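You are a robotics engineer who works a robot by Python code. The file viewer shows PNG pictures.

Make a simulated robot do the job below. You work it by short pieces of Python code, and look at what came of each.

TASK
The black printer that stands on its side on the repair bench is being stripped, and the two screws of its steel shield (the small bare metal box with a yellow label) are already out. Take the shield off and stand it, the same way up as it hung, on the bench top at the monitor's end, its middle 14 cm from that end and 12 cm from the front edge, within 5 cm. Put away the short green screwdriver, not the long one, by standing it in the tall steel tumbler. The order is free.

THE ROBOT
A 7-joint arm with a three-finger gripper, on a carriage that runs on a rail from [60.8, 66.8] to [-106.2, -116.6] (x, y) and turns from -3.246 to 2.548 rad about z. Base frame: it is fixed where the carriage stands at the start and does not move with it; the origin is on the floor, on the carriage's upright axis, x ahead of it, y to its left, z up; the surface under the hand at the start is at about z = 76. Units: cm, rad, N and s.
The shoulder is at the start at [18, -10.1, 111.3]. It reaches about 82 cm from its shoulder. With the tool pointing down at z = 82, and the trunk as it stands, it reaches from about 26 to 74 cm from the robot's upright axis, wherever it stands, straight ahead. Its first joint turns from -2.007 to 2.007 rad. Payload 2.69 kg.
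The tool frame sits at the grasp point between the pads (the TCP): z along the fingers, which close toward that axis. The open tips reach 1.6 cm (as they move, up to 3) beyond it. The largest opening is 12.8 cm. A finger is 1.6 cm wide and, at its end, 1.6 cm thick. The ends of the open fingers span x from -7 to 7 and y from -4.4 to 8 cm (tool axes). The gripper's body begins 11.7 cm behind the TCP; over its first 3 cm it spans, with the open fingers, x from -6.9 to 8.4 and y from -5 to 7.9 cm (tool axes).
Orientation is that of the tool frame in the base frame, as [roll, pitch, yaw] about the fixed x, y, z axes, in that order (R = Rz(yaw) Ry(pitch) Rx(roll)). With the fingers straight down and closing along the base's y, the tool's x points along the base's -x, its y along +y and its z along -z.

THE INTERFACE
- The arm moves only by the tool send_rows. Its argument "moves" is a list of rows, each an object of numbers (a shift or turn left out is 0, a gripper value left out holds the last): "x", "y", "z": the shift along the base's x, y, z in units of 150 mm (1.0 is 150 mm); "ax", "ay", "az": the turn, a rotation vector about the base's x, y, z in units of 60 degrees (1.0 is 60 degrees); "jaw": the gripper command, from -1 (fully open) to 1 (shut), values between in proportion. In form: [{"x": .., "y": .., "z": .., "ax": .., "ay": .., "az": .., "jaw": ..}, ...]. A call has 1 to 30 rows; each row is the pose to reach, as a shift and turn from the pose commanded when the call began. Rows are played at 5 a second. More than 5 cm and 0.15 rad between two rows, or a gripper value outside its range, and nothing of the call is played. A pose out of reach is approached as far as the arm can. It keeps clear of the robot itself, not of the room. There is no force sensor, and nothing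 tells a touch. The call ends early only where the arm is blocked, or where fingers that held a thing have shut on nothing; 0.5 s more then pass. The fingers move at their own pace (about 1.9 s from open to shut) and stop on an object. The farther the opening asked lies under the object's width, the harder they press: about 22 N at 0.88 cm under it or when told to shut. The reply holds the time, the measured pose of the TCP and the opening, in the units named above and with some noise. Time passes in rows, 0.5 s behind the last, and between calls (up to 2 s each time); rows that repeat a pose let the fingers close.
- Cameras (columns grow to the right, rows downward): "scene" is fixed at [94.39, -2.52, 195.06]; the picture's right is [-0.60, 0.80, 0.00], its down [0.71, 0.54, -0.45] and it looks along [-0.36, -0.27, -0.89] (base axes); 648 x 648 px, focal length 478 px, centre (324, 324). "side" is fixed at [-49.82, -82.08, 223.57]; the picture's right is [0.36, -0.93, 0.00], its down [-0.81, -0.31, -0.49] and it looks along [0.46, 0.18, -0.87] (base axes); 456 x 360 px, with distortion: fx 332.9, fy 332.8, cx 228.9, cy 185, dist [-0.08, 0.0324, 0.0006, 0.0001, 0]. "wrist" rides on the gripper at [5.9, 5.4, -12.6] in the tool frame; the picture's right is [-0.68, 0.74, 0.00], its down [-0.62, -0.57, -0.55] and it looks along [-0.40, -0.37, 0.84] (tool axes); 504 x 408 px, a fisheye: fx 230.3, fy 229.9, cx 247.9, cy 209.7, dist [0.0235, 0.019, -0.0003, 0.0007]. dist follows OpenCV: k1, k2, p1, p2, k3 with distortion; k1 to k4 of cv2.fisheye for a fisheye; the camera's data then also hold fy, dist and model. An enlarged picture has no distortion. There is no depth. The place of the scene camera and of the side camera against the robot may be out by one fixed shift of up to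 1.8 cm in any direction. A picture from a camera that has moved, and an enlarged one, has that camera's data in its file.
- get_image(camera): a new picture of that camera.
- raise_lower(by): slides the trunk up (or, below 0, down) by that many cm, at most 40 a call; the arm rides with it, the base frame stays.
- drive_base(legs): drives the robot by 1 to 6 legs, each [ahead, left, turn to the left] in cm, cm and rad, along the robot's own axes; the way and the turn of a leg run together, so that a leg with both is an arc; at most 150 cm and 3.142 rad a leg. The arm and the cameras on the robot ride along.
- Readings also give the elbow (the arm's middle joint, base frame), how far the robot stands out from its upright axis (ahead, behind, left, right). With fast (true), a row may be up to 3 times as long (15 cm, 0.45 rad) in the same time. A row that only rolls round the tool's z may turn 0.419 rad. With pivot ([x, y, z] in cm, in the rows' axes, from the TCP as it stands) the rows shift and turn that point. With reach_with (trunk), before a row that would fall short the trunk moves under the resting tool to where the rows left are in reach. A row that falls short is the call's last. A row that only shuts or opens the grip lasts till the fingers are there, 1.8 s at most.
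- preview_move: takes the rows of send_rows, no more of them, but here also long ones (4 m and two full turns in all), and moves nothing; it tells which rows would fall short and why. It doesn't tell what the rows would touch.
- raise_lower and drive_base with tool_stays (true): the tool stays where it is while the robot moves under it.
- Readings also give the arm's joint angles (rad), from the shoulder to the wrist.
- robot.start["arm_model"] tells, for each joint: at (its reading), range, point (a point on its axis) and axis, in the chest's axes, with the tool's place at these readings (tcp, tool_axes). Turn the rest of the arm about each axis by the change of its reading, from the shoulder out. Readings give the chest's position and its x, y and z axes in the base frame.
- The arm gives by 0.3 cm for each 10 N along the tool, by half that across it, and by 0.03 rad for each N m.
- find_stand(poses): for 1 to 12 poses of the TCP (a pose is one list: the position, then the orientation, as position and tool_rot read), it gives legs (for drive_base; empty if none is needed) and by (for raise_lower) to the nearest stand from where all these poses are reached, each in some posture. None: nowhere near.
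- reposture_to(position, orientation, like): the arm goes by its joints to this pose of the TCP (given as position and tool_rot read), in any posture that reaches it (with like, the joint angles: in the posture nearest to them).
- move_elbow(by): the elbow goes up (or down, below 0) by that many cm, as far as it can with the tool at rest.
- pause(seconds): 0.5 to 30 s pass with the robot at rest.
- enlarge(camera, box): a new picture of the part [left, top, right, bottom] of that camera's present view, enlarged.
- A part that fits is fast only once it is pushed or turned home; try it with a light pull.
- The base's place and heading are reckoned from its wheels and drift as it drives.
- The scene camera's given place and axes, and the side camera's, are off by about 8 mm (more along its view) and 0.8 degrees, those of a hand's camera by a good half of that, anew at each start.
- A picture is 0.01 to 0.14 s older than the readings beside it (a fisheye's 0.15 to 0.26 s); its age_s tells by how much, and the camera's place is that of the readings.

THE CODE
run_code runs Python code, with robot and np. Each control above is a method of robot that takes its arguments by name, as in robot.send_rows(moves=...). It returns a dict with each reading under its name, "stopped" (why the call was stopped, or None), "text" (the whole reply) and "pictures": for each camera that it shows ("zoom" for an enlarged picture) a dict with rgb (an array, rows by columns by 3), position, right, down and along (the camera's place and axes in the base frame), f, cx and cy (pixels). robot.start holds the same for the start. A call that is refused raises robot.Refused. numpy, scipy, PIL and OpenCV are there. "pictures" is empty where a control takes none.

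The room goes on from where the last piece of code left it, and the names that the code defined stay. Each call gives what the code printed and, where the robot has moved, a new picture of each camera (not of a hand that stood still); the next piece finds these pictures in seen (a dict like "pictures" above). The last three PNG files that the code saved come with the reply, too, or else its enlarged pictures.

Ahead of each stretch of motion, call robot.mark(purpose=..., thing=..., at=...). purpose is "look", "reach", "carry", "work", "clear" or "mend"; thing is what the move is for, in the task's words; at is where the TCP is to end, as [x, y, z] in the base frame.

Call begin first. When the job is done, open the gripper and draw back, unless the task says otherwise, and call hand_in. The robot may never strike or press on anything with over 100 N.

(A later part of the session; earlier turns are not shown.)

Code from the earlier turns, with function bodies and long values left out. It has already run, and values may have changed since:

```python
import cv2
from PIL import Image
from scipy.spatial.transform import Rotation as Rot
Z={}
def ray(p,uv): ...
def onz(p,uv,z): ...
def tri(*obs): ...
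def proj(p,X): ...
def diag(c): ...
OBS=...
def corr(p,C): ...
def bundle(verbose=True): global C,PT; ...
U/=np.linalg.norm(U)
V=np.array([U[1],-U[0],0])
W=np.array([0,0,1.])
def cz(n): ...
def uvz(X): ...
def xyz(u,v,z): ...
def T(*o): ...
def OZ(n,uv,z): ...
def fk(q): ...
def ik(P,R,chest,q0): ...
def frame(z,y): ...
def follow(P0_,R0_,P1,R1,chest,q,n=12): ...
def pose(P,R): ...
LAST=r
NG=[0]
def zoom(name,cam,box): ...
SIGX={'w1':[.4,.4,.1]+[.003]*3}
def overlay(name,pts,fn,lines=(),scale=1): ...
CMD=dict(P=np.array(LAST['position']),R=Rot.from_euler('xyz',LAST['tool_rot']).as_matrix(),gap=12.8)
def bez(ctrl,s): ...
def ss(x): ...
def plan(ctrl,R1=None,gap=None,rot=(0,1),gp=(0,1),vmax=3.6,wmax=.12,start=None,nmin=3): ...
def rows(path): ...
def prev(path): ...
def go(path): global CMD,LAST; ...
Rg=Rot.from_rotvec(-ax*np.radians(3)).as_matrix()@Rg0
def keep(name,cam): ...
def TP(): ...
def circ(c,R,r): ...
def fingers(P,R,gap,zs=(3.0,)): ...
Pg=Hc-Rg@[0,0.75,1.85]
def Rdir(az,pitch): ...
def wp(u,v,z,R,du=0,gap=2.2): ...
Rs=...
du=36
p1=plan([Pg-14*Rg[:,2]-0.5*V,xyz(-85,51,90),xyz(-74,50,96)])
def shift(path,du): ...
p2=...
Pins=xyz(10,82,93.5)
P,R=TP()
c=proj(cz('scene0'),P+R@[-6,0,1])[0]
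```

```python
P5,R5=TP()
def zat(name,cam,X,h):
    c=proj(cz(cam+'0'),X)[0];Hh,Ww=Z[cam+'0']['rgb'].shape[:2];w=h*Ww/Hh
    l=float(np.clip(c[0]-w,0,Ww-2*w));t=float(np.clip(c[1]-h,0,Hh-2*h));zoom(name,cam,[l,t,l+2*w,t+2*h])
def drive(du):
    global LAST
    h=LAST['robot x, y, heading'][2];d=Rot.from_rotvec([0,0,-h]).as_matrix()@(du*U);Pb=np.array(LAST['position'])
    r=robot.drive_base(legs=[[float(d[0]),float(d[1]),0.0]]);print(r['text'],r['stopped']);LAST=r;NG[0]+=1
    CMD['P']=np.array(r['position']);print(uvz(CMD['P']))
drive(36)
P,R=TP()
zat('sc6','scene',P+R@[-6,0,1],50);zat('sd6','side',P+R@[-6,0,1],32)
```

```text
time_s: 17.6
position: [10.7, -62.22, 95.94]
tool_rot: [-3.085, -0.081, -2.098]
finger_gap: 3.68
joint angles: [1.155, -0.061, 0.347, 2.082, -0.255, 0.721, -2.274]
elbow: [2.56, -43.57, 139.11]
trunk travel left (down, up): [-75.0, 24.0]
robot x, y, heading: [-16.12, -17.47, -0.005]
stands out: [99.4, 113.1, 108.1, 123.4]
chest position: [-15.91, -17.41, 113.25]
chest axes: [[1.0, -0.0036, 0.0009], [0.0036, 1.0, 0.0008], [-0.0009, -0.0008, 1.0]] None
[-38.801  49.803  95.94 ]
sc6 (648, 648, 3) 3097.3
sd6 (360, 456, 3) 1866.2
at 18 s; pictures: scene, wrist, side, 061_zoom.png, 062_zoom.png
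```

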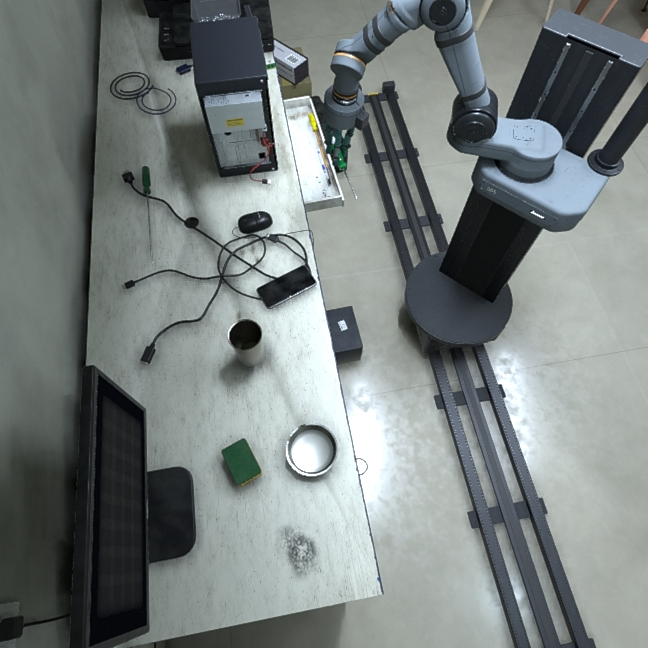

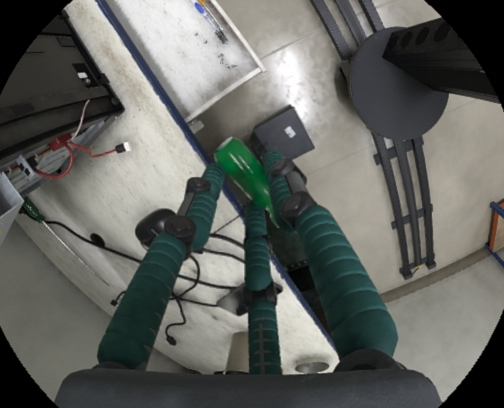

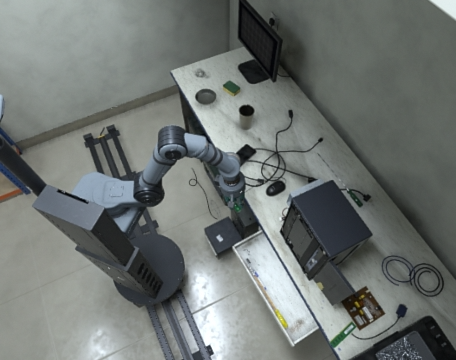

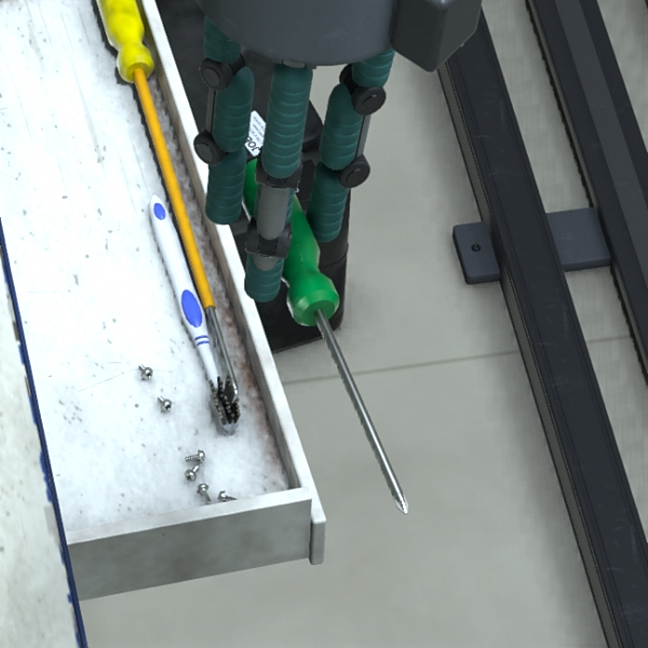

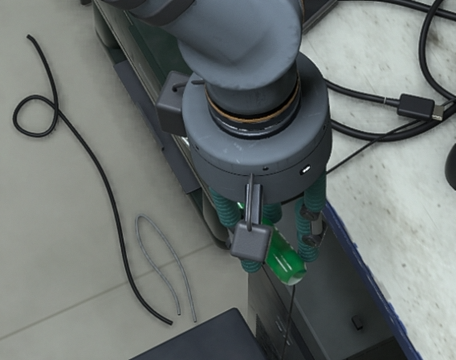

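```python
P6,R6=TP()
def intool(n,uv,P,R,x):
    o,d=ray(cz(n),uv);o=R.T@(o-P);d=R.T@d;return o+d*(x-o[0])/d[0]
for n,j,t,(P,R) in [('sc4',(265,436),(333,601),(Z['w4_h']['P'],Z['w4_h']['R'])),('sc5',(319,313),(394,477),(P5,R5)),('sc6',(319,314),(405,513),(P6,R6))]:
    print(n,intool(n,j,P,R,-4.8),intool(n,t,P,R,-15.85))
overlay('sc6',[],'sc6_o.png',lines=fingers(P6,R6,3.68,(2.3,)))
TUM=PT['tum'].copy()
I=np.eye(3)
overlay('sc_tum',[],'tum_o.png',lines=[circ(TUM,I,4.3),circ(TUM,I,3.95),circ(TUM-12.55*W,I,3.6),circ(TUM-12.3*W,I,3.4)])
```

```text
sc4 [-4.8    0.478  1.884] [-15.85   -0.334   1.623]
sc5 [-4.8    0.279  1.417] [-15.85   -0.436   1.267]
sc6 [-4.8    0.391  1.832] [-15.85   -0.37    1.673]
at 18 s; pictures: sc6_o.png, tum_o.png
```

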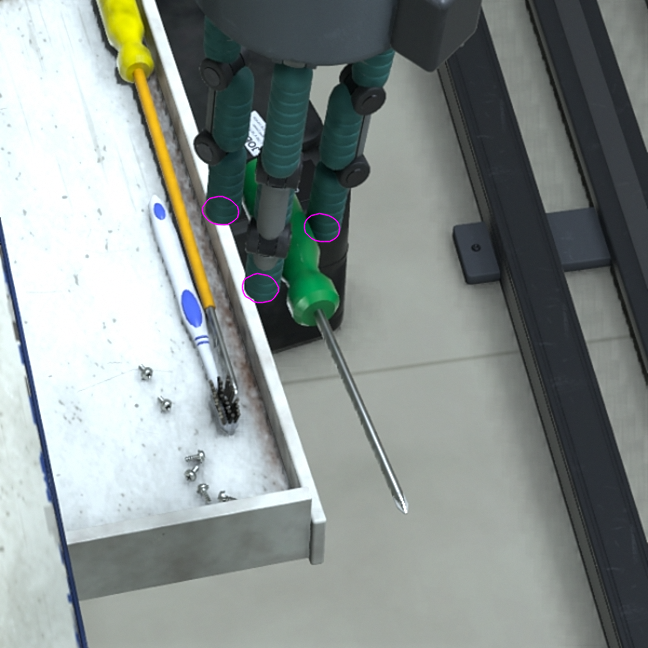

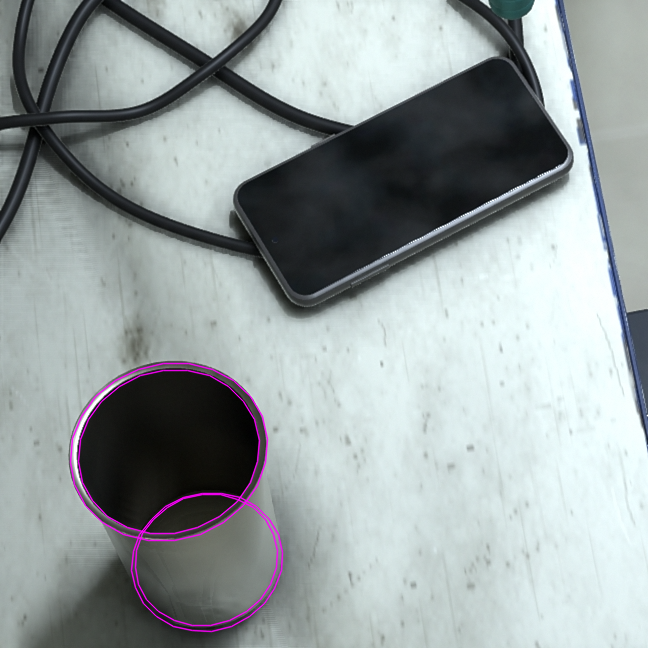

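```python
TIP=np.array([-15.85,-.35,1.65]);Rt=Rdir(22,17);hd=V*np.cos(np.radians(22))+U*np.sin(np.radians(22))
Ppre=TUM+3.5*W-0.5*hd-Rt@TIP
Pins=TUM-11.1*W-2*hd-Rt@TIP
print(uvz(Ppre),uvz(Pins))
p2=plan([xyz(-25,55,108),xyz(7,78,117),Ppre],Rt,rot=(0,.9))
t=robot.preview_move(moves=rows(p2+[dict(P=Pins,R=Rt,gap=2.2),wp(5,72,100,Rt),wp(-49,57,109,Rs),wp(-49.5,68,104,Rs)]))['text'];print(len(p2),t)
if t.startswith('every row'):
    robot.mark(purpose='carry',thing='short green screwdriver',at=[float(x) for x in Pins])
    go(p2)
    zat('sc7','scene',TUM+8*W,55);zat('sd7','side',TUM+8*W,32)
```

```text
[ 10.692  84.282 107.663] [10.131 82.891 93.063]
25 every row is in reach
time_s: 23.2
position: [69.68, -48.77, 107.69]
tool_rot: [-3.094, -1.272, -0.399]
finger_gap: 3.68
joint angles: [-0.627, 1.271, 1.295, 0.51, -1.744, -0.34, -1.292]
elbow: [25.96, -25.48, 117.55]
joints allow a turn about the tool's z of: [6.283, -2.269]
trunk travel left (down, up): [-75.0, 24.0]
robot x, y, heading: [-16.08, -17.42, -0.005]
stands out: [99.4, 113.2, 108.0, 123.4]
chest position: [-15.83, -17.26, 113.26]
chest axes: [[1.0, -0.0035, -0.0001], [0.0035, 1.0, 0.0001], [0.0001, -0.0001, 1.0]]
stopped None uvz [ 10.854  84.356 107.69 ] err [0.161 0.074 0.027] [0.007 0.012 0.001]
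sc7 (648, 648, 3) 2815.8
sd7 (360, 456, 3) 1831.5
at 23 s; pictures: scene, wrist, side, 066_zoom.png, 067_zoom.png
```

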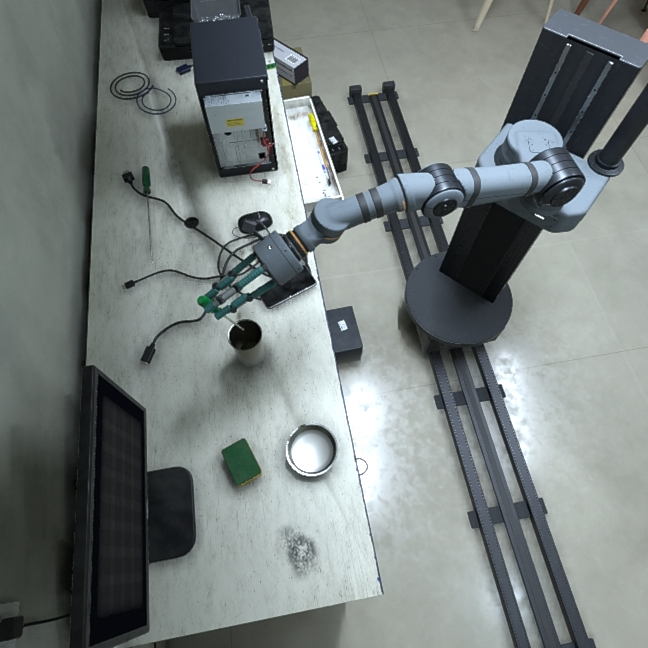

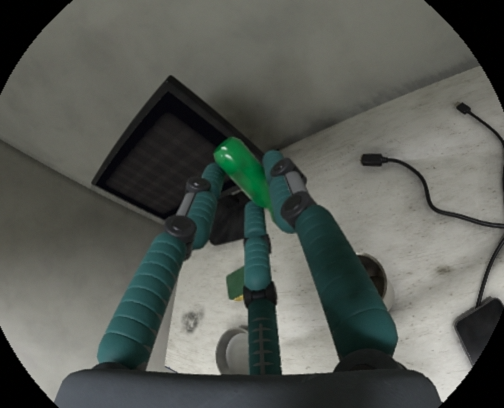

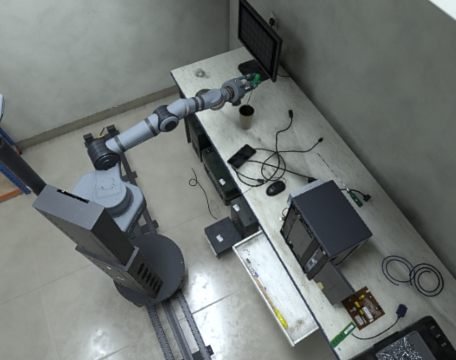

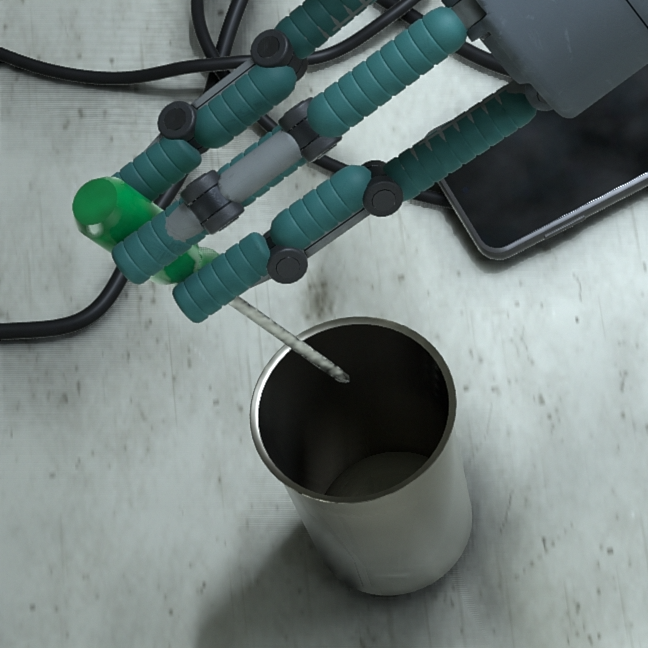

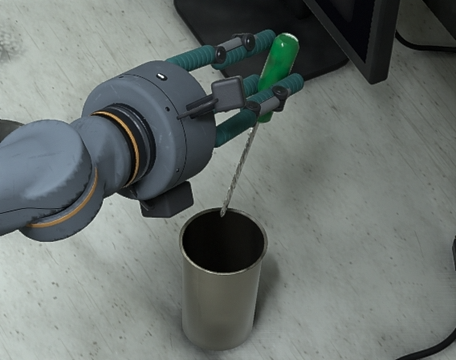

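```python
P,R=TP()
X,e=tri((cz('sc7'),(350,382)),(cz('sd7'),(222,217)));print('tip',uvz(X),e,'pred',uvz(P+R@TIP),'tum',uvz(TUM))
E,e=tri((cz('sc7'),(96,201)),(cz('sd7'),(288,41)));print('end',R.T@(E-P),e,np.linalg.norm(E-X))
overlay('sc7',[P+R@[0.95,2.64+.7,z] for z in(-.8,-5.1)],'o1.png',lines=fingers(P,R,3.68,(2.9,)))
overlay('sd7',[],'o2.png',lines=fingers(P,R,3.68,(2.9,)),scale=2)
def spheres(gap):
    r=gap/2+.8;out=[]
    for a in np.radians([90,210,330]):
        e=np.array([np.cos(a),np.sin(a),0]);t=np.array([-e[1],e[0],0])
        for z in np.arange(-5,2.5,.4): out.append((r*e+z*W,.8))
        for z in np.arange(-5,.3,.4): out.append(((r+.5)*e+z*W,.6))
        for z in(-.8,-5.1):
            for s in(-.5,0,.5): out.append(((r+.7)*e+s*t+z*W,.72))
    return out
rim=np.array([TUM-.15*W+4.15*np.array([np.cos(a),np.sin(a),0]) for a in np.linspace(0,6.283,120)])
def clr(P,R,gap): return min(np.linalg.norm(rim-(P+R@c),axis=1).min()-r-.17 for c,r in spheres(gap))
lat=Rt[:,1]
for dz in(11.1,11.5):
  for dl in(0,.5,1):
    Pi=TUM-dz*W-2*hd+dl*lat-Rt@TIP
    print(dz,dl,[round(clr(Pi,Rt,g),2) for g in(3.7,4.8,5.4)],round(min(clr(Pi-s*Rt[:,2]+.15*s*W,Rt,4.8) for s in np.arange(0,12,.5)),2))
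```

```text
tip [10.285 81.573 91.649] [0.06, 0.06] pred [10.222 81.285 92.062] tum [10.059 81.781 88.523]
end [3.196 0.948 2.283] [0.07, 0.07] 19.395307792347246
11.1 0 [np.float64(1.4), np.float64(1.07), np.float64(0.9)] 1.07
11.1 0.5 [np.float64(1.49), np.float64(1.22), np.float64(1.09)] 1.22
11.1 1 [np.float64(1.52), np.float64(1.3), np.float64(1.2)] 1.3
11.5 0 [np.float64(1.1), np.float64(0.82), np.float64(0.69)] 0.82
11.5 0.5 [np.float64(1.2), np.float64(0.99), np.float64(0.89)] 0.99
11.5 1 [np.float64(1.24), np.float64(1.08), np.float64(1.02)] 1.08
at 23 s; pictures: o1.png, o2.png
```

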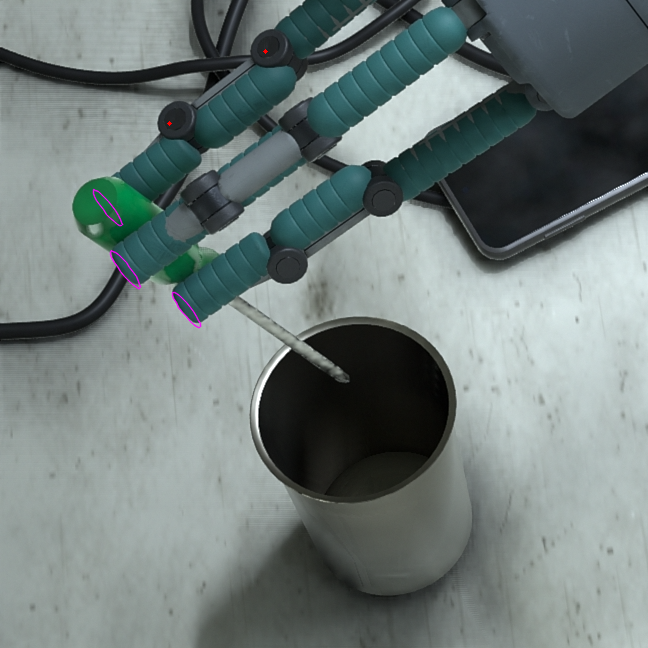

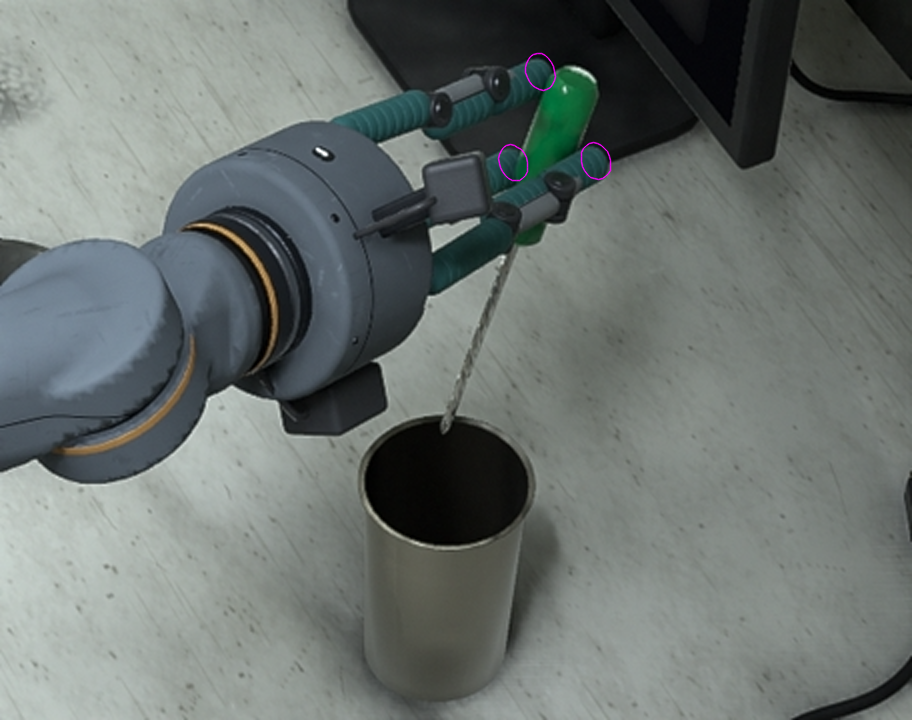

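```python
tgt=TUM-2*hd+.5*lat;tgt[2]=76.9
Pins=CMD['P']+(tgt-X);print(uvz(Pins),clr(Pins,Rt,5.0))
robot.mark(purpose='carry',thing='short green screwdriver',at=[float(x) for x in Pins])
go(plan([Pins],vmax=2.4))
zat('sc8','scene',TUM+1*W,50);zat('sd8','side',TUM,30)
```

```text
[ 9.254 82.823 92.914] 1.4755400581791969
time_s: 26.3
position: [67.55, -48.69, 92.66]
tool_rot: [-3.11, -1.277, -0.383]
finger_gap: 3.68
joint angles: [-0.665, 1.339, 1.731, 0.178, -1.386, -0.363, -1.665]
elbow: [24.19, -24.79, 105.2]
joints allow a turn about the tool's z of: [5.76, -1.571]
trunk travel left (down, up): [-75.0, 24.0]
robot x, y, heading: [-16.08, -17.42, -0.005]
stands out: [99.4, 113.2, 108.0, 123.4]
chest position: [-15.78, -17.32, 113.34]
chest axes: [[1.0, -0.0035, -0.0001], [0.0035, 1.0, 0.0], [0.0001, 0.0, 1.0]]
stopped None uvz [ 9.479 82.728 92.66 ] err [ 0.225 -0.095 -0.254] [0.001 0.01  0.002]
sc8 (648, 648, 3) 3097.3
sd8 (360, 456, 3) 1962.1
at 26 s; pictures: scene, wrist, side, 070_zoom.png, 071_zoom.png
```

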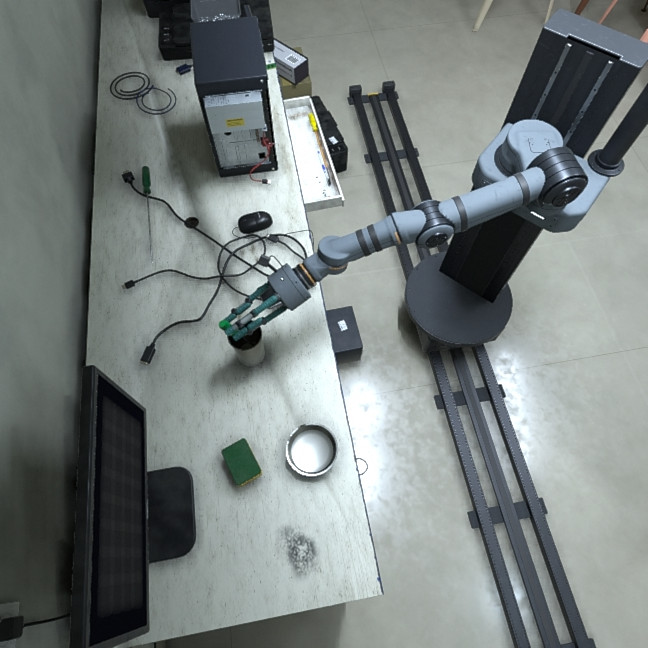

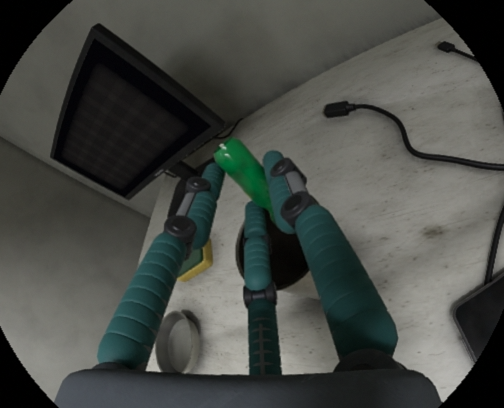

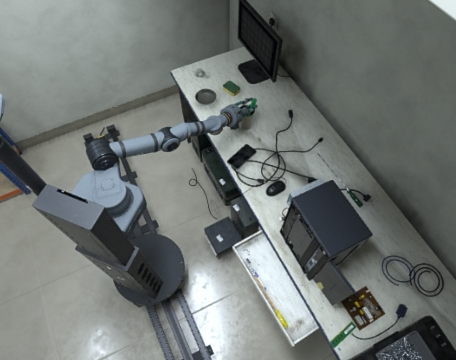

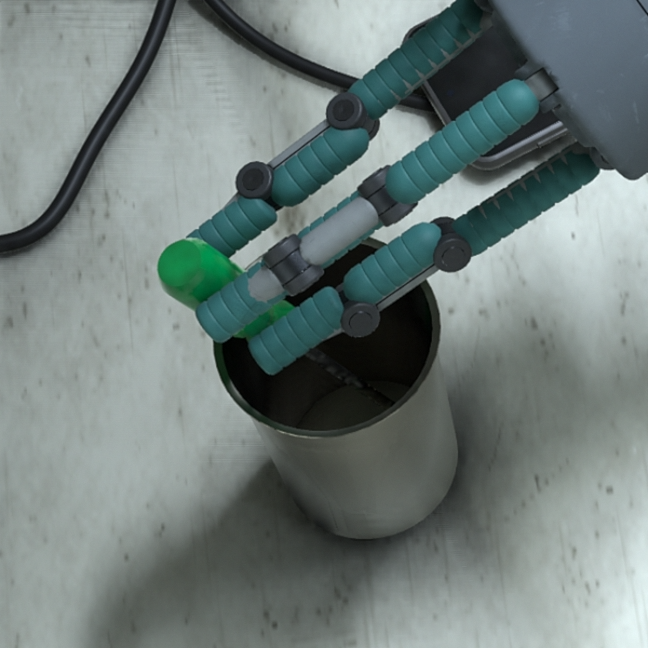

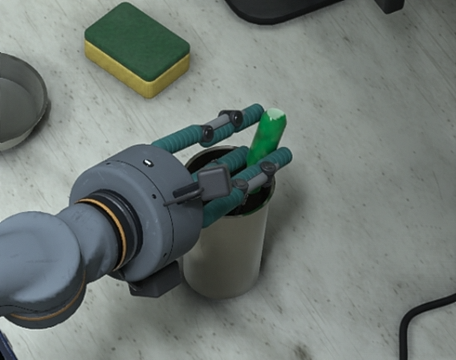

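```python
robot.mark(purpose='clear',thing='short green screwdriver',at=[float(x) for x in Pins])
go([dict(P=CMD['P'],R=CMD['R'],gap=5.2)])
zat('sc9','scene',TUM+1*W,50);zat('sd9','side',TUM,30)
Rs=Rdir(0,20)
p3=plan([Pins-17*Rt[:,2]+2*W,xyz(-22,57,107),xyz(-45.5,59.5,107)],Rs,2.4,rot=(.12,.9),gp=(.3,.8))
prev(p3+[wp(-49.3,64,105.5,Rs),wp(-49.3,68.5,104,Rs),wp(-42,68.5,104,Rs)])
print(np.array([np.r_[uvz(w['P']),clr(w['P'],w['R'],w['gap'])] for w in p3[:9]]))
```

```text
time_s: 27.1
position: [67.47, -48.71, 92.98]
tool_rot: [-3.11, -1.277, -0.385]
finger_gap: 5.26
joint angles: [-0.665, 1.339, 1.73, 0.178, -1.386, -0.361, -1.665]
elbow: [24.15, -25.08, 105.29]
joints allow a turn about the tool's z of: [5.76, -1.571]
trunk travel left (down, up): [-75.0, 24.0]
robot x, y, heading: [-16.08, -17.42, -0.005]
stands out: [99.4, 113.2, 108.0, 123.4]
chest position: [-15.79, -17.32, 113.34]
chest axes: [[1.0, -0.0035, 0.0], [0.0035, 1.0, 0.0], [0.0, 0.0, 1.0]]
stopped None uvz [ 9.41  82.682 92.98 ] err [ 0.156 -0.141  0.066] [ 0.001  0.01  -0.   ]
sc9 (648, 648, 3) 3097.3
sd9 (360, 456, 3) 1962.1
26 rows: every row is in reach
[[  9.097  82.447  93.088   1.625]
 [  8.582  81.331  93.611   1.345]
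 [  7.57   79.508  94.482   1.925]
 [  6.116  77.391  95.52    2.722]
 [  4.415  75.355  96.548   4.483]
 [  2.482  73.407  97.558   6.907]
 [  0.333  71.554  98.546   9.602]
 [ -2.016  69.803  99.507  12.478]
 [ -4.551  68.16  100.434  15.489]]
at 27 s; pictures: scene, wrist, side, 074_zoom.png, 075_zoom.png
```

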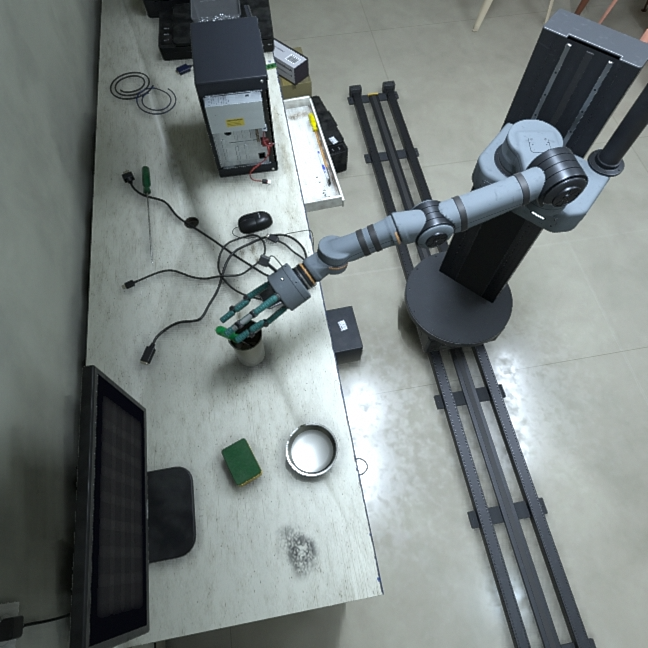

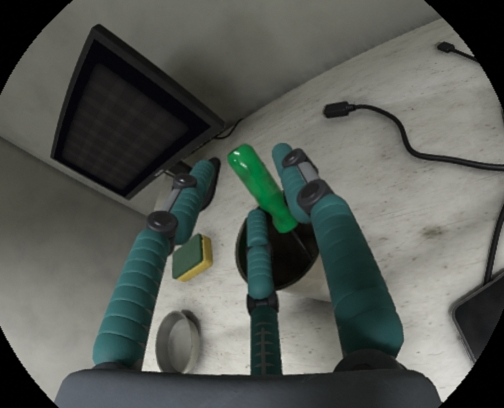

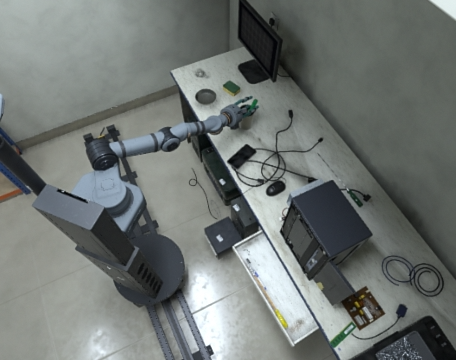

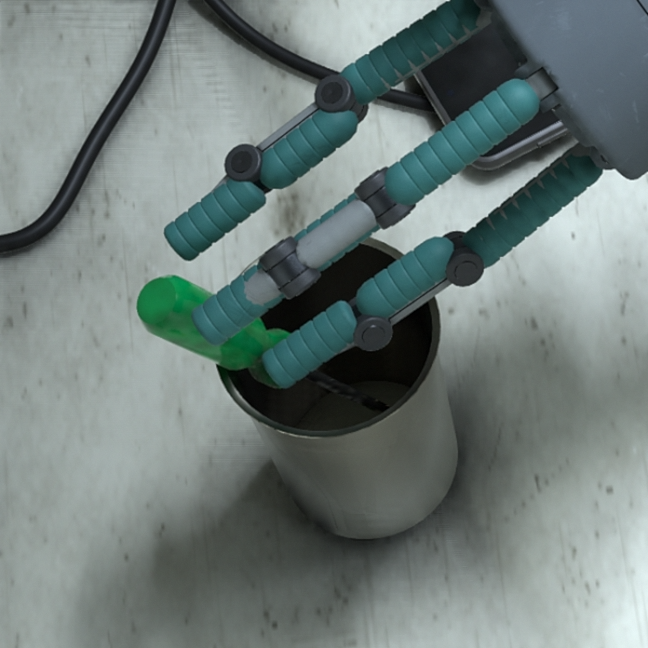

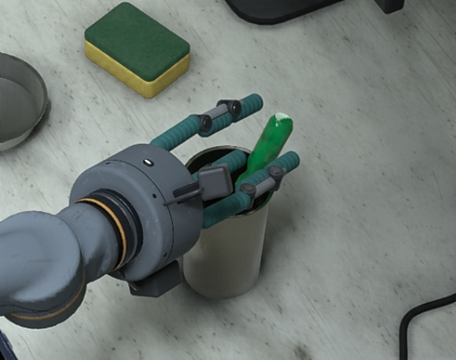

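```python
Psg=xyz(-49.25,68.5,104)
robot.mark(purpose='reach',thing='steel shield',at=[float(x) for x in Psg])
go(p3)
zoom('w10','wrist',[170,40,350,220])
```

```text
time_s: 32.5
position: [13.71, -73.68, 107.15]
tool_rot: [-3.124, -1.22, -0.752]
finger_gap: 2.55
joint angles: [-0.094, 1.948, 0.796, 1.567, -1.189, -1.189, -1.965]
elbow: [-0.31, -37.9, 130.87]
joints allow a turn about the tool's z of: [5.411, -1.222]
trunk travel left (down, up): [-75.0, 24.0]
robot x, y, heading: [-16.08, -17.42, -0.005]
stands out: [99.4, 113.2, 108.0, 123.4]
chest position: [-15.78, -17.32, 113.3]
chest axes: [[1.0, -0.0035, -0.0001], [0.0035, 1.0, 0.0], [0.0001, 0.0, 1.0]]
stopped None uvz [-45.248  59.744 107.15 ] err [0.252 0.244 0.15 ] [0.002 0.006 0.003]
w10 (504, 504, 3) 502.7
at 32 s; pictures: scene, wrist, side, 079_zoom.png
```

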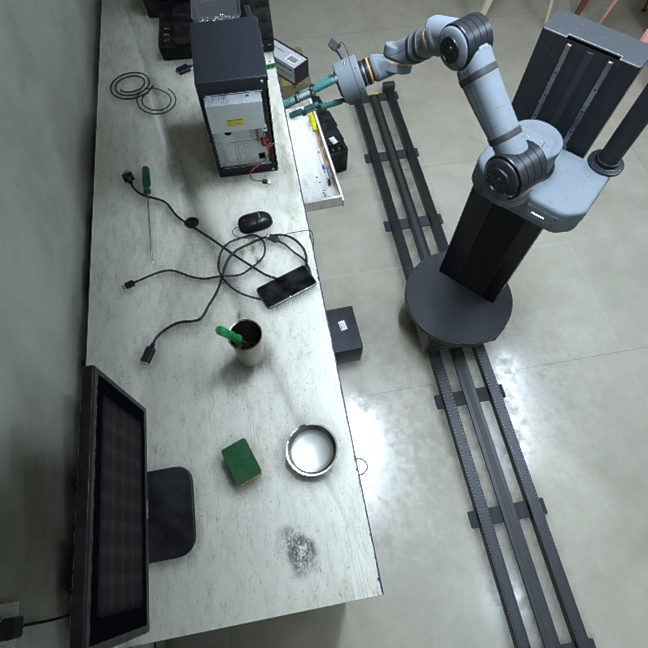

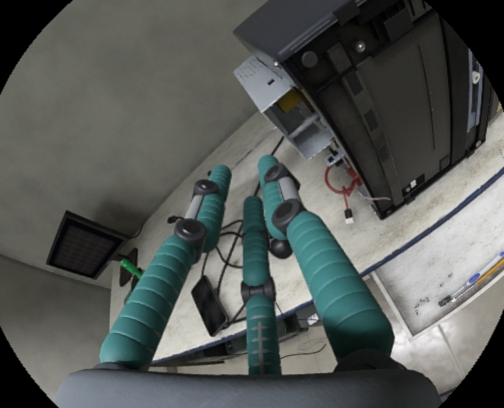

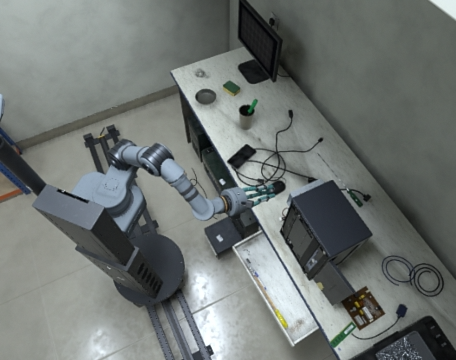

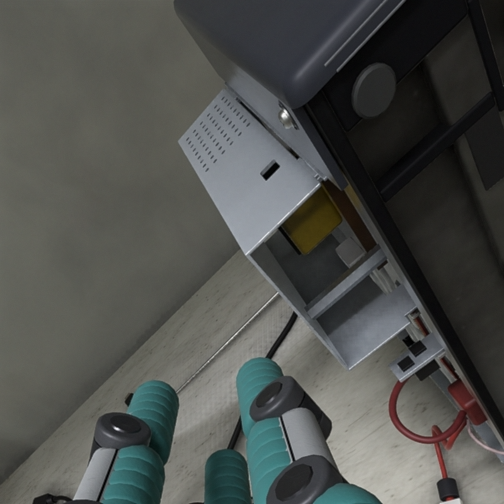

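```python
zoom('w10a','wrist',[255,85,340,170])
zoom('w10b','wrist',[228,45,308,125])
zoom('sc10','scene',[240,65,330,155])
```

```text
w10a (504, 504, 3) 1104.6
w10b (504, 504, 3) 1036.5
sc10 (648, 648, 3) 3441.5
at 32 s; pictures: 081_zoom.png, 082_zoom.png, 083_zoom.png
```

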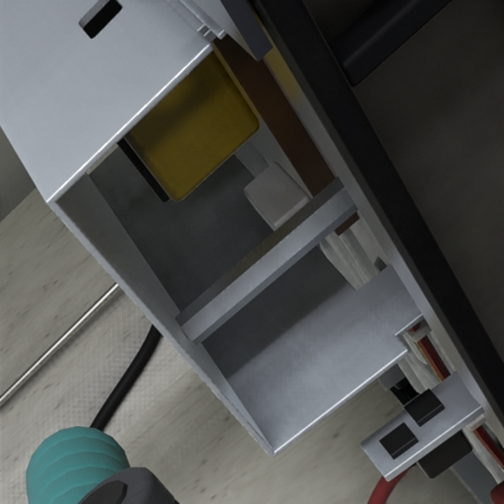

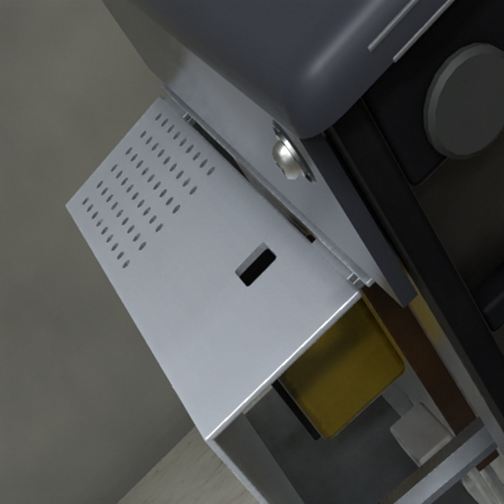

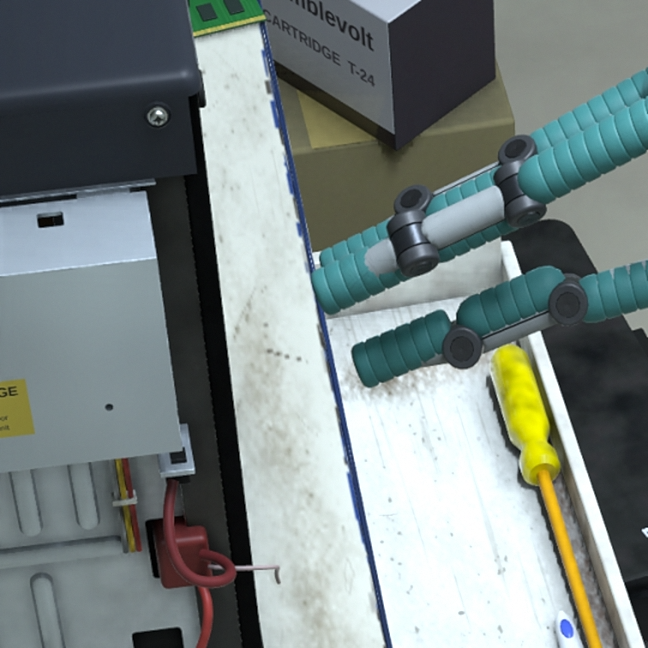

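```python
OBS['TR']+=[('w10a',(49,202)),('w10b',(205,439))];OBS['BR']+=[('w10a',(275,455))];OBS['TL']+=[('w10b',(65,207))]
OBS['TBL']+=[('w10b',(160,97))];OBS['TBR']+=[('w10a',(211,43)),('w10b',(359,291))];OBS['BBR']+=[('w10a',(408,352))]
OBS['slot']+=[('w10b',(256,264))];OBS['tscrew']+=[('w10b',(288,155))];OBS['conn']+=[('w10',(450,502))]
OBS['postS']=[('w10a',(189,328)),('w1_sh',(311,366))]
OBS['tabB0']=[('w10a',(395,334)),('w1_sh',(188,262))]
OBS['tabB1']=[('w10a',(357,290)),('w1_sh',(189,323))]
OBS['grey']=[('w10a',(274,229)),('w1_sh',(210,388))]
OBS['brk']=[('w10a',(386,480)),('w1_sh',(258,189))]
g10=Z['w10a']['grp'];SIGX[g10]=[.4,.4,.2]+[.003]*3
bundle()
def onv(n,uv,v):
    o,d=ray(cz(n),uv);return uvz(o+d*(v-o@V)/(d@V))
for v in(70,71,72,73,74,75,76): print(v,onv('w10a',(175,201),v),onv('w10a',(260,128),v),'| w1 edge',onv('w1_sh',(250,413),v)[2].round(2),'slot',[onv('w1_top',(221,y),v)[2].round(2) for y in(157,168,180)])
```

```text
tum [ 67.279 -47.535  88.503] uv [10.15 81.75] [0.5, 0.7, 0.7, 0.1]
phone [ 45.651 -53.051  77.353] uv [-8.49  69.472] [0.9, 0.6, 1.2]
stain [ 60.723 -58.08   75.931] uv [-2.061 84.002] [0.1, 1.0, 0.7]
cross [ 54.558 -69.705  77.736] uv [-14.807  87.27 ] [1.0, 1.6, 4.3]
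sponge [ 90.098 -30.208  78.697] uv [38.325 86.956] [0.8, 0.8, 0.8]
corner [92.146 12.591 75.93 ] uv [71.35  59.655] [0.2, 0.3]
TL [ 28.523 -92.729 106.511] uv [-49.36   83.521] [0.2, 0.5, 1.0, 0.6, 0.5]
TR [ 17.395 -82.482 106.495] uv [-49.275  68.395] [0.7, 0.6, 1.2, 1.2, 0.5, 2.2]
BR [ 17.361 -82.505  97.675] uv [-49.315  68.385] [1.3, 1.0, 0.6, 1.5, 2.0]
BL [ 28.555 -92.693  97.693] uv [-49.311  83.521] [0.7, 2.0]
TBL [ 26.002 -95.432 106.53 ] uv [-53.055  83.478] [1.0, 1.4, 0.2, 0.3]
h1 [ 27.041 -91.44  103.553] uv [-49.404  81.558] [0.3, 0.3]
h2 [ 19.292 -84.295 100.043] uv [-49.339  71.018] [0.7, 0.6]
tip [-10.628 -87.306  63.395] uv [-71.709  50.923] [0.4, 0.4, 2.7, 0.7]
junc [-16.111 -96.876  64.292] uv [-82.476  53.312] [0.4, 0.6, 0.9]
pscrew [ 14.27  -84.666  77.585] uv [-52.994  67.555] [0.2, 0.3]
phole [ 15.558 -87.653  82.602] uv [-54.335  70.518] [0.8, 1.2]
conn [ 18.802 -82.411  77.032] uv [-48.276  69.387] [0.7, 2.2, 1.3, 3.8]
f1 [ 48.993 -25.916 118.469] uv [13.824 53.673] [0.1, 0.4]
f2 [ 55.232 -36.743 118.45 ] uv [10.019 65.576] [0.2, 0.2]
TBR [ 14.883 -85.142 106.536] uv [-52.933  68.329] [0.7, 0.6, 0.5, 0.4]
BBR [ 14.925 -85.178  97.655] uv [-52.931  68.384] [0.8, 0.5, 0.9]
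slot [ 18.306 -86.989 106.536] uv [-51.994  72.103] [0.1, 0.6, 0.4]
tscrew [ 14.27  -84.716 109.51 ] uv [-53.031  67.588] [1.6, 0.5, 0.6]
yjunc [-19.402 -93.76   64.266] uv [-82.388  48.781] [0.3, 0.6, 0.4]
blue [-11.679 -86.193  63.982] uv [-71.594  49.396] [0.5, 0.4, 1.0]
postS [ 19.14  -84.447 100.13 ] uv [-49.553  71.008] [0.8, 1.2]
tabB0 [ 15.354 -85.615  97.73 ] uv [-52.965  68.995] [0.0, 0.0]
tabB1 [ 16.805 -86.997  97.706] uv [-53.01   70.999] [0.1, 0.1]
grey [ 17.772 -86.959 100.163] uv [-52.331  71.688] [0.2, 0.2]
brk [ 15.987 -83.477  94.945] uv [-50.959  68.024] [0.6, 0.9]
scene [0.018 0.018 0.272] [ 0.525 -0.467  0.385]
side [ 0.187  0.22  -0.301] [-0.34   0.102 -0.124]
wrist [-0.071 -0.257 -0.67 ] [-0.044 -0.06   0.039]
sh [ 0.275  0.322 -0.031] [-0.  0.  0.]
w0 [ 0.005 -0.038  0.03 ] [-0.017 -0.001  0.002]
w1 [ 0.182  0.043 -0.008] [-0.008  0.015  0.023]
w10 [-0.203 -0.199  0.042] [ 0.031  0.011 -0.071]
70 [-50.998  70.    103.624] [-53.042  70.    103.534] | w1 edge 104.0 slot [np.float64(108.63), np.float64(109.08), np.float64(109.55)]
71 [-51.008  71.    102.971] [-53.149  71.    102.877] | w1 edge 102.49 slot [np.float64(107.36), np.float64(107.83), np.float64(108.33)]
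72 [-51.018  72.    102.318] [-53.257  72.    102.22 ] | w1 edge 100.97 slot [np.float64(106.09), np.float64(106.58), np.float64(107.1)]
73 [-51.028  73.    101.665] [-53.364  73.    101.563] | w1 edge 99.46 slot [np.float64(104.81), np.float64(105.33), np.float64(105.88)]
74 [-51.038  74.    101.012] [-53.472  74.    100.905] | w1 edge 97.95 slot [np.float64(103.54), np.float64(104.08), np.float64(104.65)]
75 [-51.048  75.    100.36 ] [-53.579  75.    100.248] | w1 edge 96.43 slot [np.float64(102.27), np.float64(102.83), np.float64(103.42)]
76 [-51.058  76.     99.707] [-53.686  76.     99.591] | w1 edge 94.92 slot [np.float64(100.99), np.float64(101.58), np.float64(102.2)]
at 32 s; pictures: none, as the robot has not moved
```

```python
zoom('w10c','wrist',[272,84,322,134])
p=cz('w10c')
def rect(n,fn,v,ur,zr,s=90):
    uu,zz=np.meshgrid(np.arange(ur[0],ur[1],-1/s),np.arange(zr[0],zr[1],-1/s))
    X=uu.reshape(-1,1)*U+v*V+zz.reshape(-1,1)*W
    m=proj(cz(n),X).reshape(*uu.shape,2).astype(np.float32)
    im=cv2.remap(Z[n]['rgb'],m[...,0],m[...,1],cv2.INTER_CUBIC);im=(255*(im/255.)**.6).astype(np.uint8)
    for u in range(int(ur[0]),int(ur[1]),-1): cv2.putText(im,'|%d'%u,(int((ur[0]-u)*s)-2,12),0,.4,(255,0,0))
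    for z in range(int(zr[0]),int(zr[1]),-1): cv2.putText(im,'_%d'%z,(0,int((zr[0]-z)*s)),0,.4,(255,0,0))
    Image.fromarray(im).save(fn)
rect('w10c','r1.png',71.7,(-48.5,-55.5),(106,98),120)
rect('w10a','r2.png',68.4,(-48,-56),(108,94),70)
```

```text
w10c (504, 504, 3) 1787.2
at 32 s; pictures: r1.png, r2.png
```

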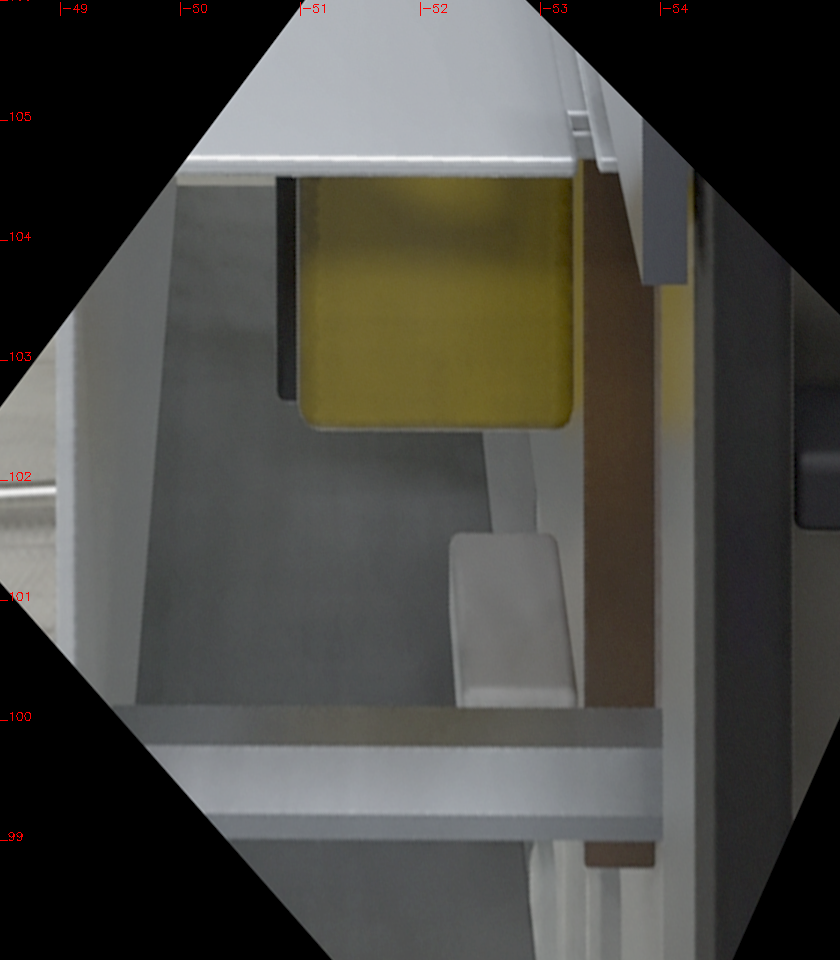

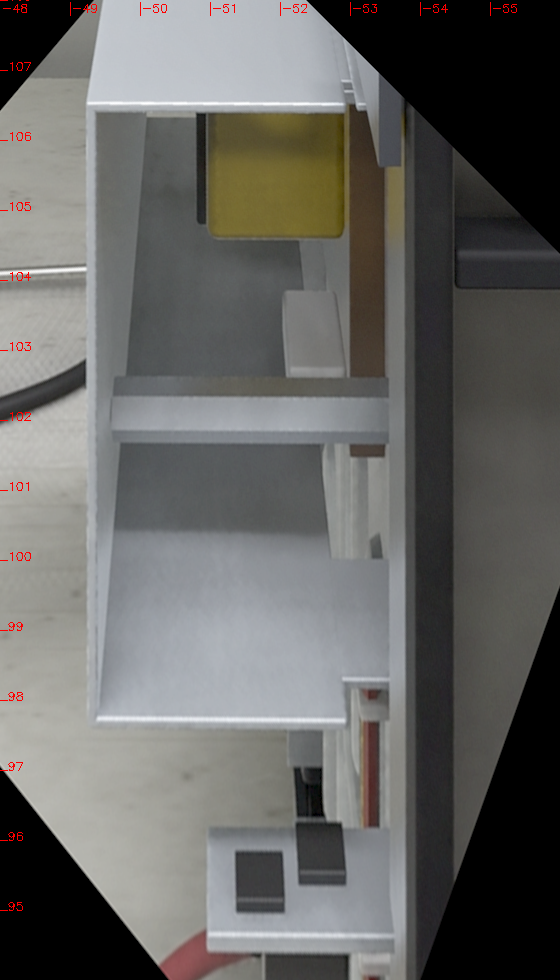

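```python
P,R=TP();g=C[g10];Pc=P+g[:3];Rc=Rot.from_rotvec(g[3:]).as_matrix()@R
zoom('w10f','wrist',[185,125,305,245])
overlay('w10f',[],'o1.png',lines=fingers(Pc,Rc,2.55,(2.6,1.0)),scale=2)
overlay('sc10',[PT['TR'],PT['BR']],'o2.png',lines=fingers(Pc,Rc,2.55,(2.9,1.0)),scale=1.5)
```

```text
w10f (504, 504, 3) 906.5
at 32 s; pictures: o1.png, o2.png
```

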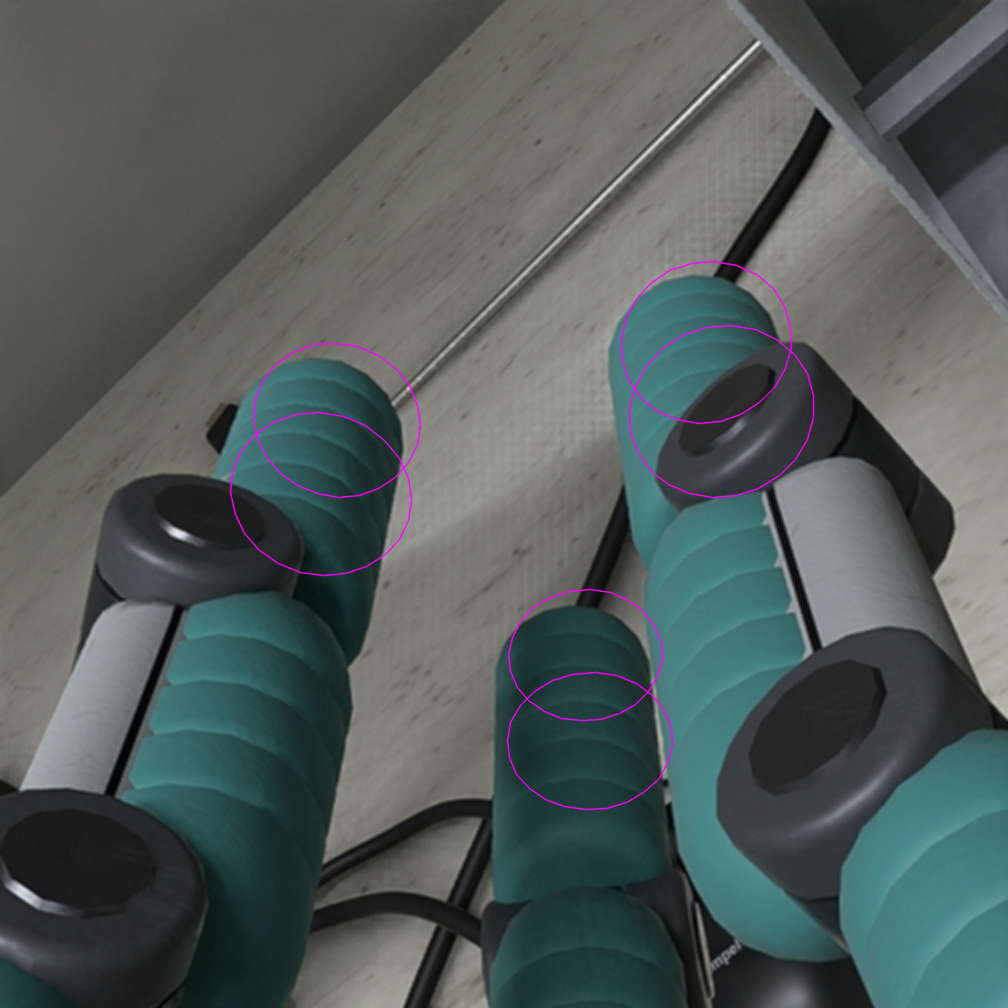

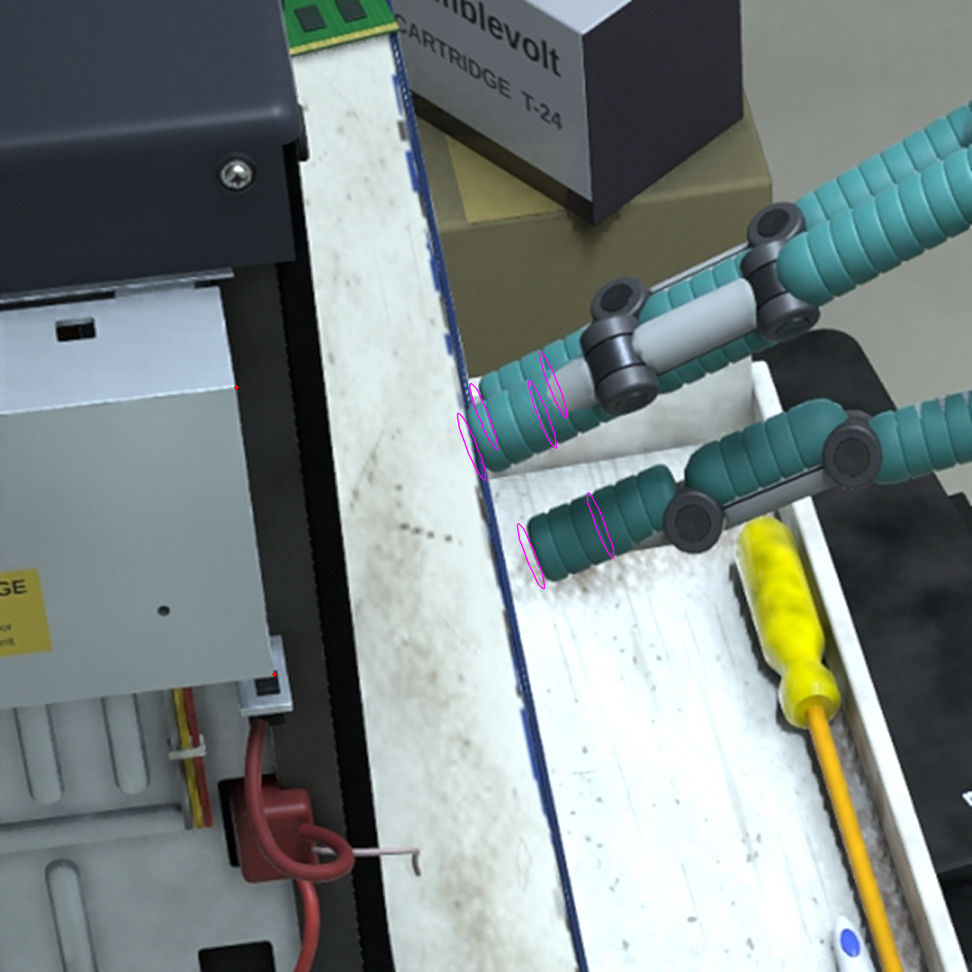

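```python
CMD['P'],CMD['R']=TP()
Psg=xyz(-48.88,68.37,103.9)
robot.mark(purpose='reach',thing='steel shield',at=[float(x) for x in Psg])
p4=plan([xyz(-48.75,61.0,106.6),xyz(-48.75,63.0,105.85),Psg],Rs,vmax=1.5,rot=(0,.5))
print(np.array([uvz(w['P']) for w in p4]))
go(p4)
zoom('w11','wrist',[170,80,350,260])
zoom('sc11','scene',[215,65,315,165])
zat('sd11','side',Psg,24)
```

```text
[[-45.439  59.815 107.119]
 [-45.97   60.036 107.024]
 [-46.724  60.446 106.854]
 [-47.433  61.019 106.624]
 [-47.958  61.701 106.359]
 [-48.328  62.514 106.05 ]
 [-48.574  63.48  105.689]
 [-48.724  64.619 105.269]
 [-48.809  65.954 104.78 ]
 [-48.852  67.231 104.314]
 [-48.873  68.075 104.007]
 [-48.88   68.37  103.9  ]]
time_s: 35.3
position: [17.31, -82.11, 103.8]
tool_rot: [3.135, -1.224, -0.734]
finger_gap: 2.55
joint angles: [0.094, 1.644, 1.007, 1.272, -1.189, -1.075, -1.92]
elbow: [1.26, -44.69, 125.63]
joints allow a turn about the tool's z of: [5.411, -1.92]
trunk travel left (down, up): [-75.0, 24.0]
robot x, y, heading: [-16.08, -17.42, -0.005]
stands out: [99.4, 113.2, 108.0, 123.4]
chest position: [-15.79, -17.33, 113.3]
chest axes: [[1.0, -0.0035, 0.0], [0.0035, 1.0, 0.0001], [0.0, -0.0001, 1.0]]
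stopped None uvz [-49.057  68.081 103.8  ] err [-0.177 -0.289 -0.1  ] [-0.002 -0.002 -0.002]
w11 (504, 504, 3) 549.7
sc11 (648, 648, 3) 3097.3
sd11 (360, 456, 3) 2473.6
at 35 s; pictures: scene, wrist, side, 087_zoom.png, 088_zoom.png, 089_zoom.png
```

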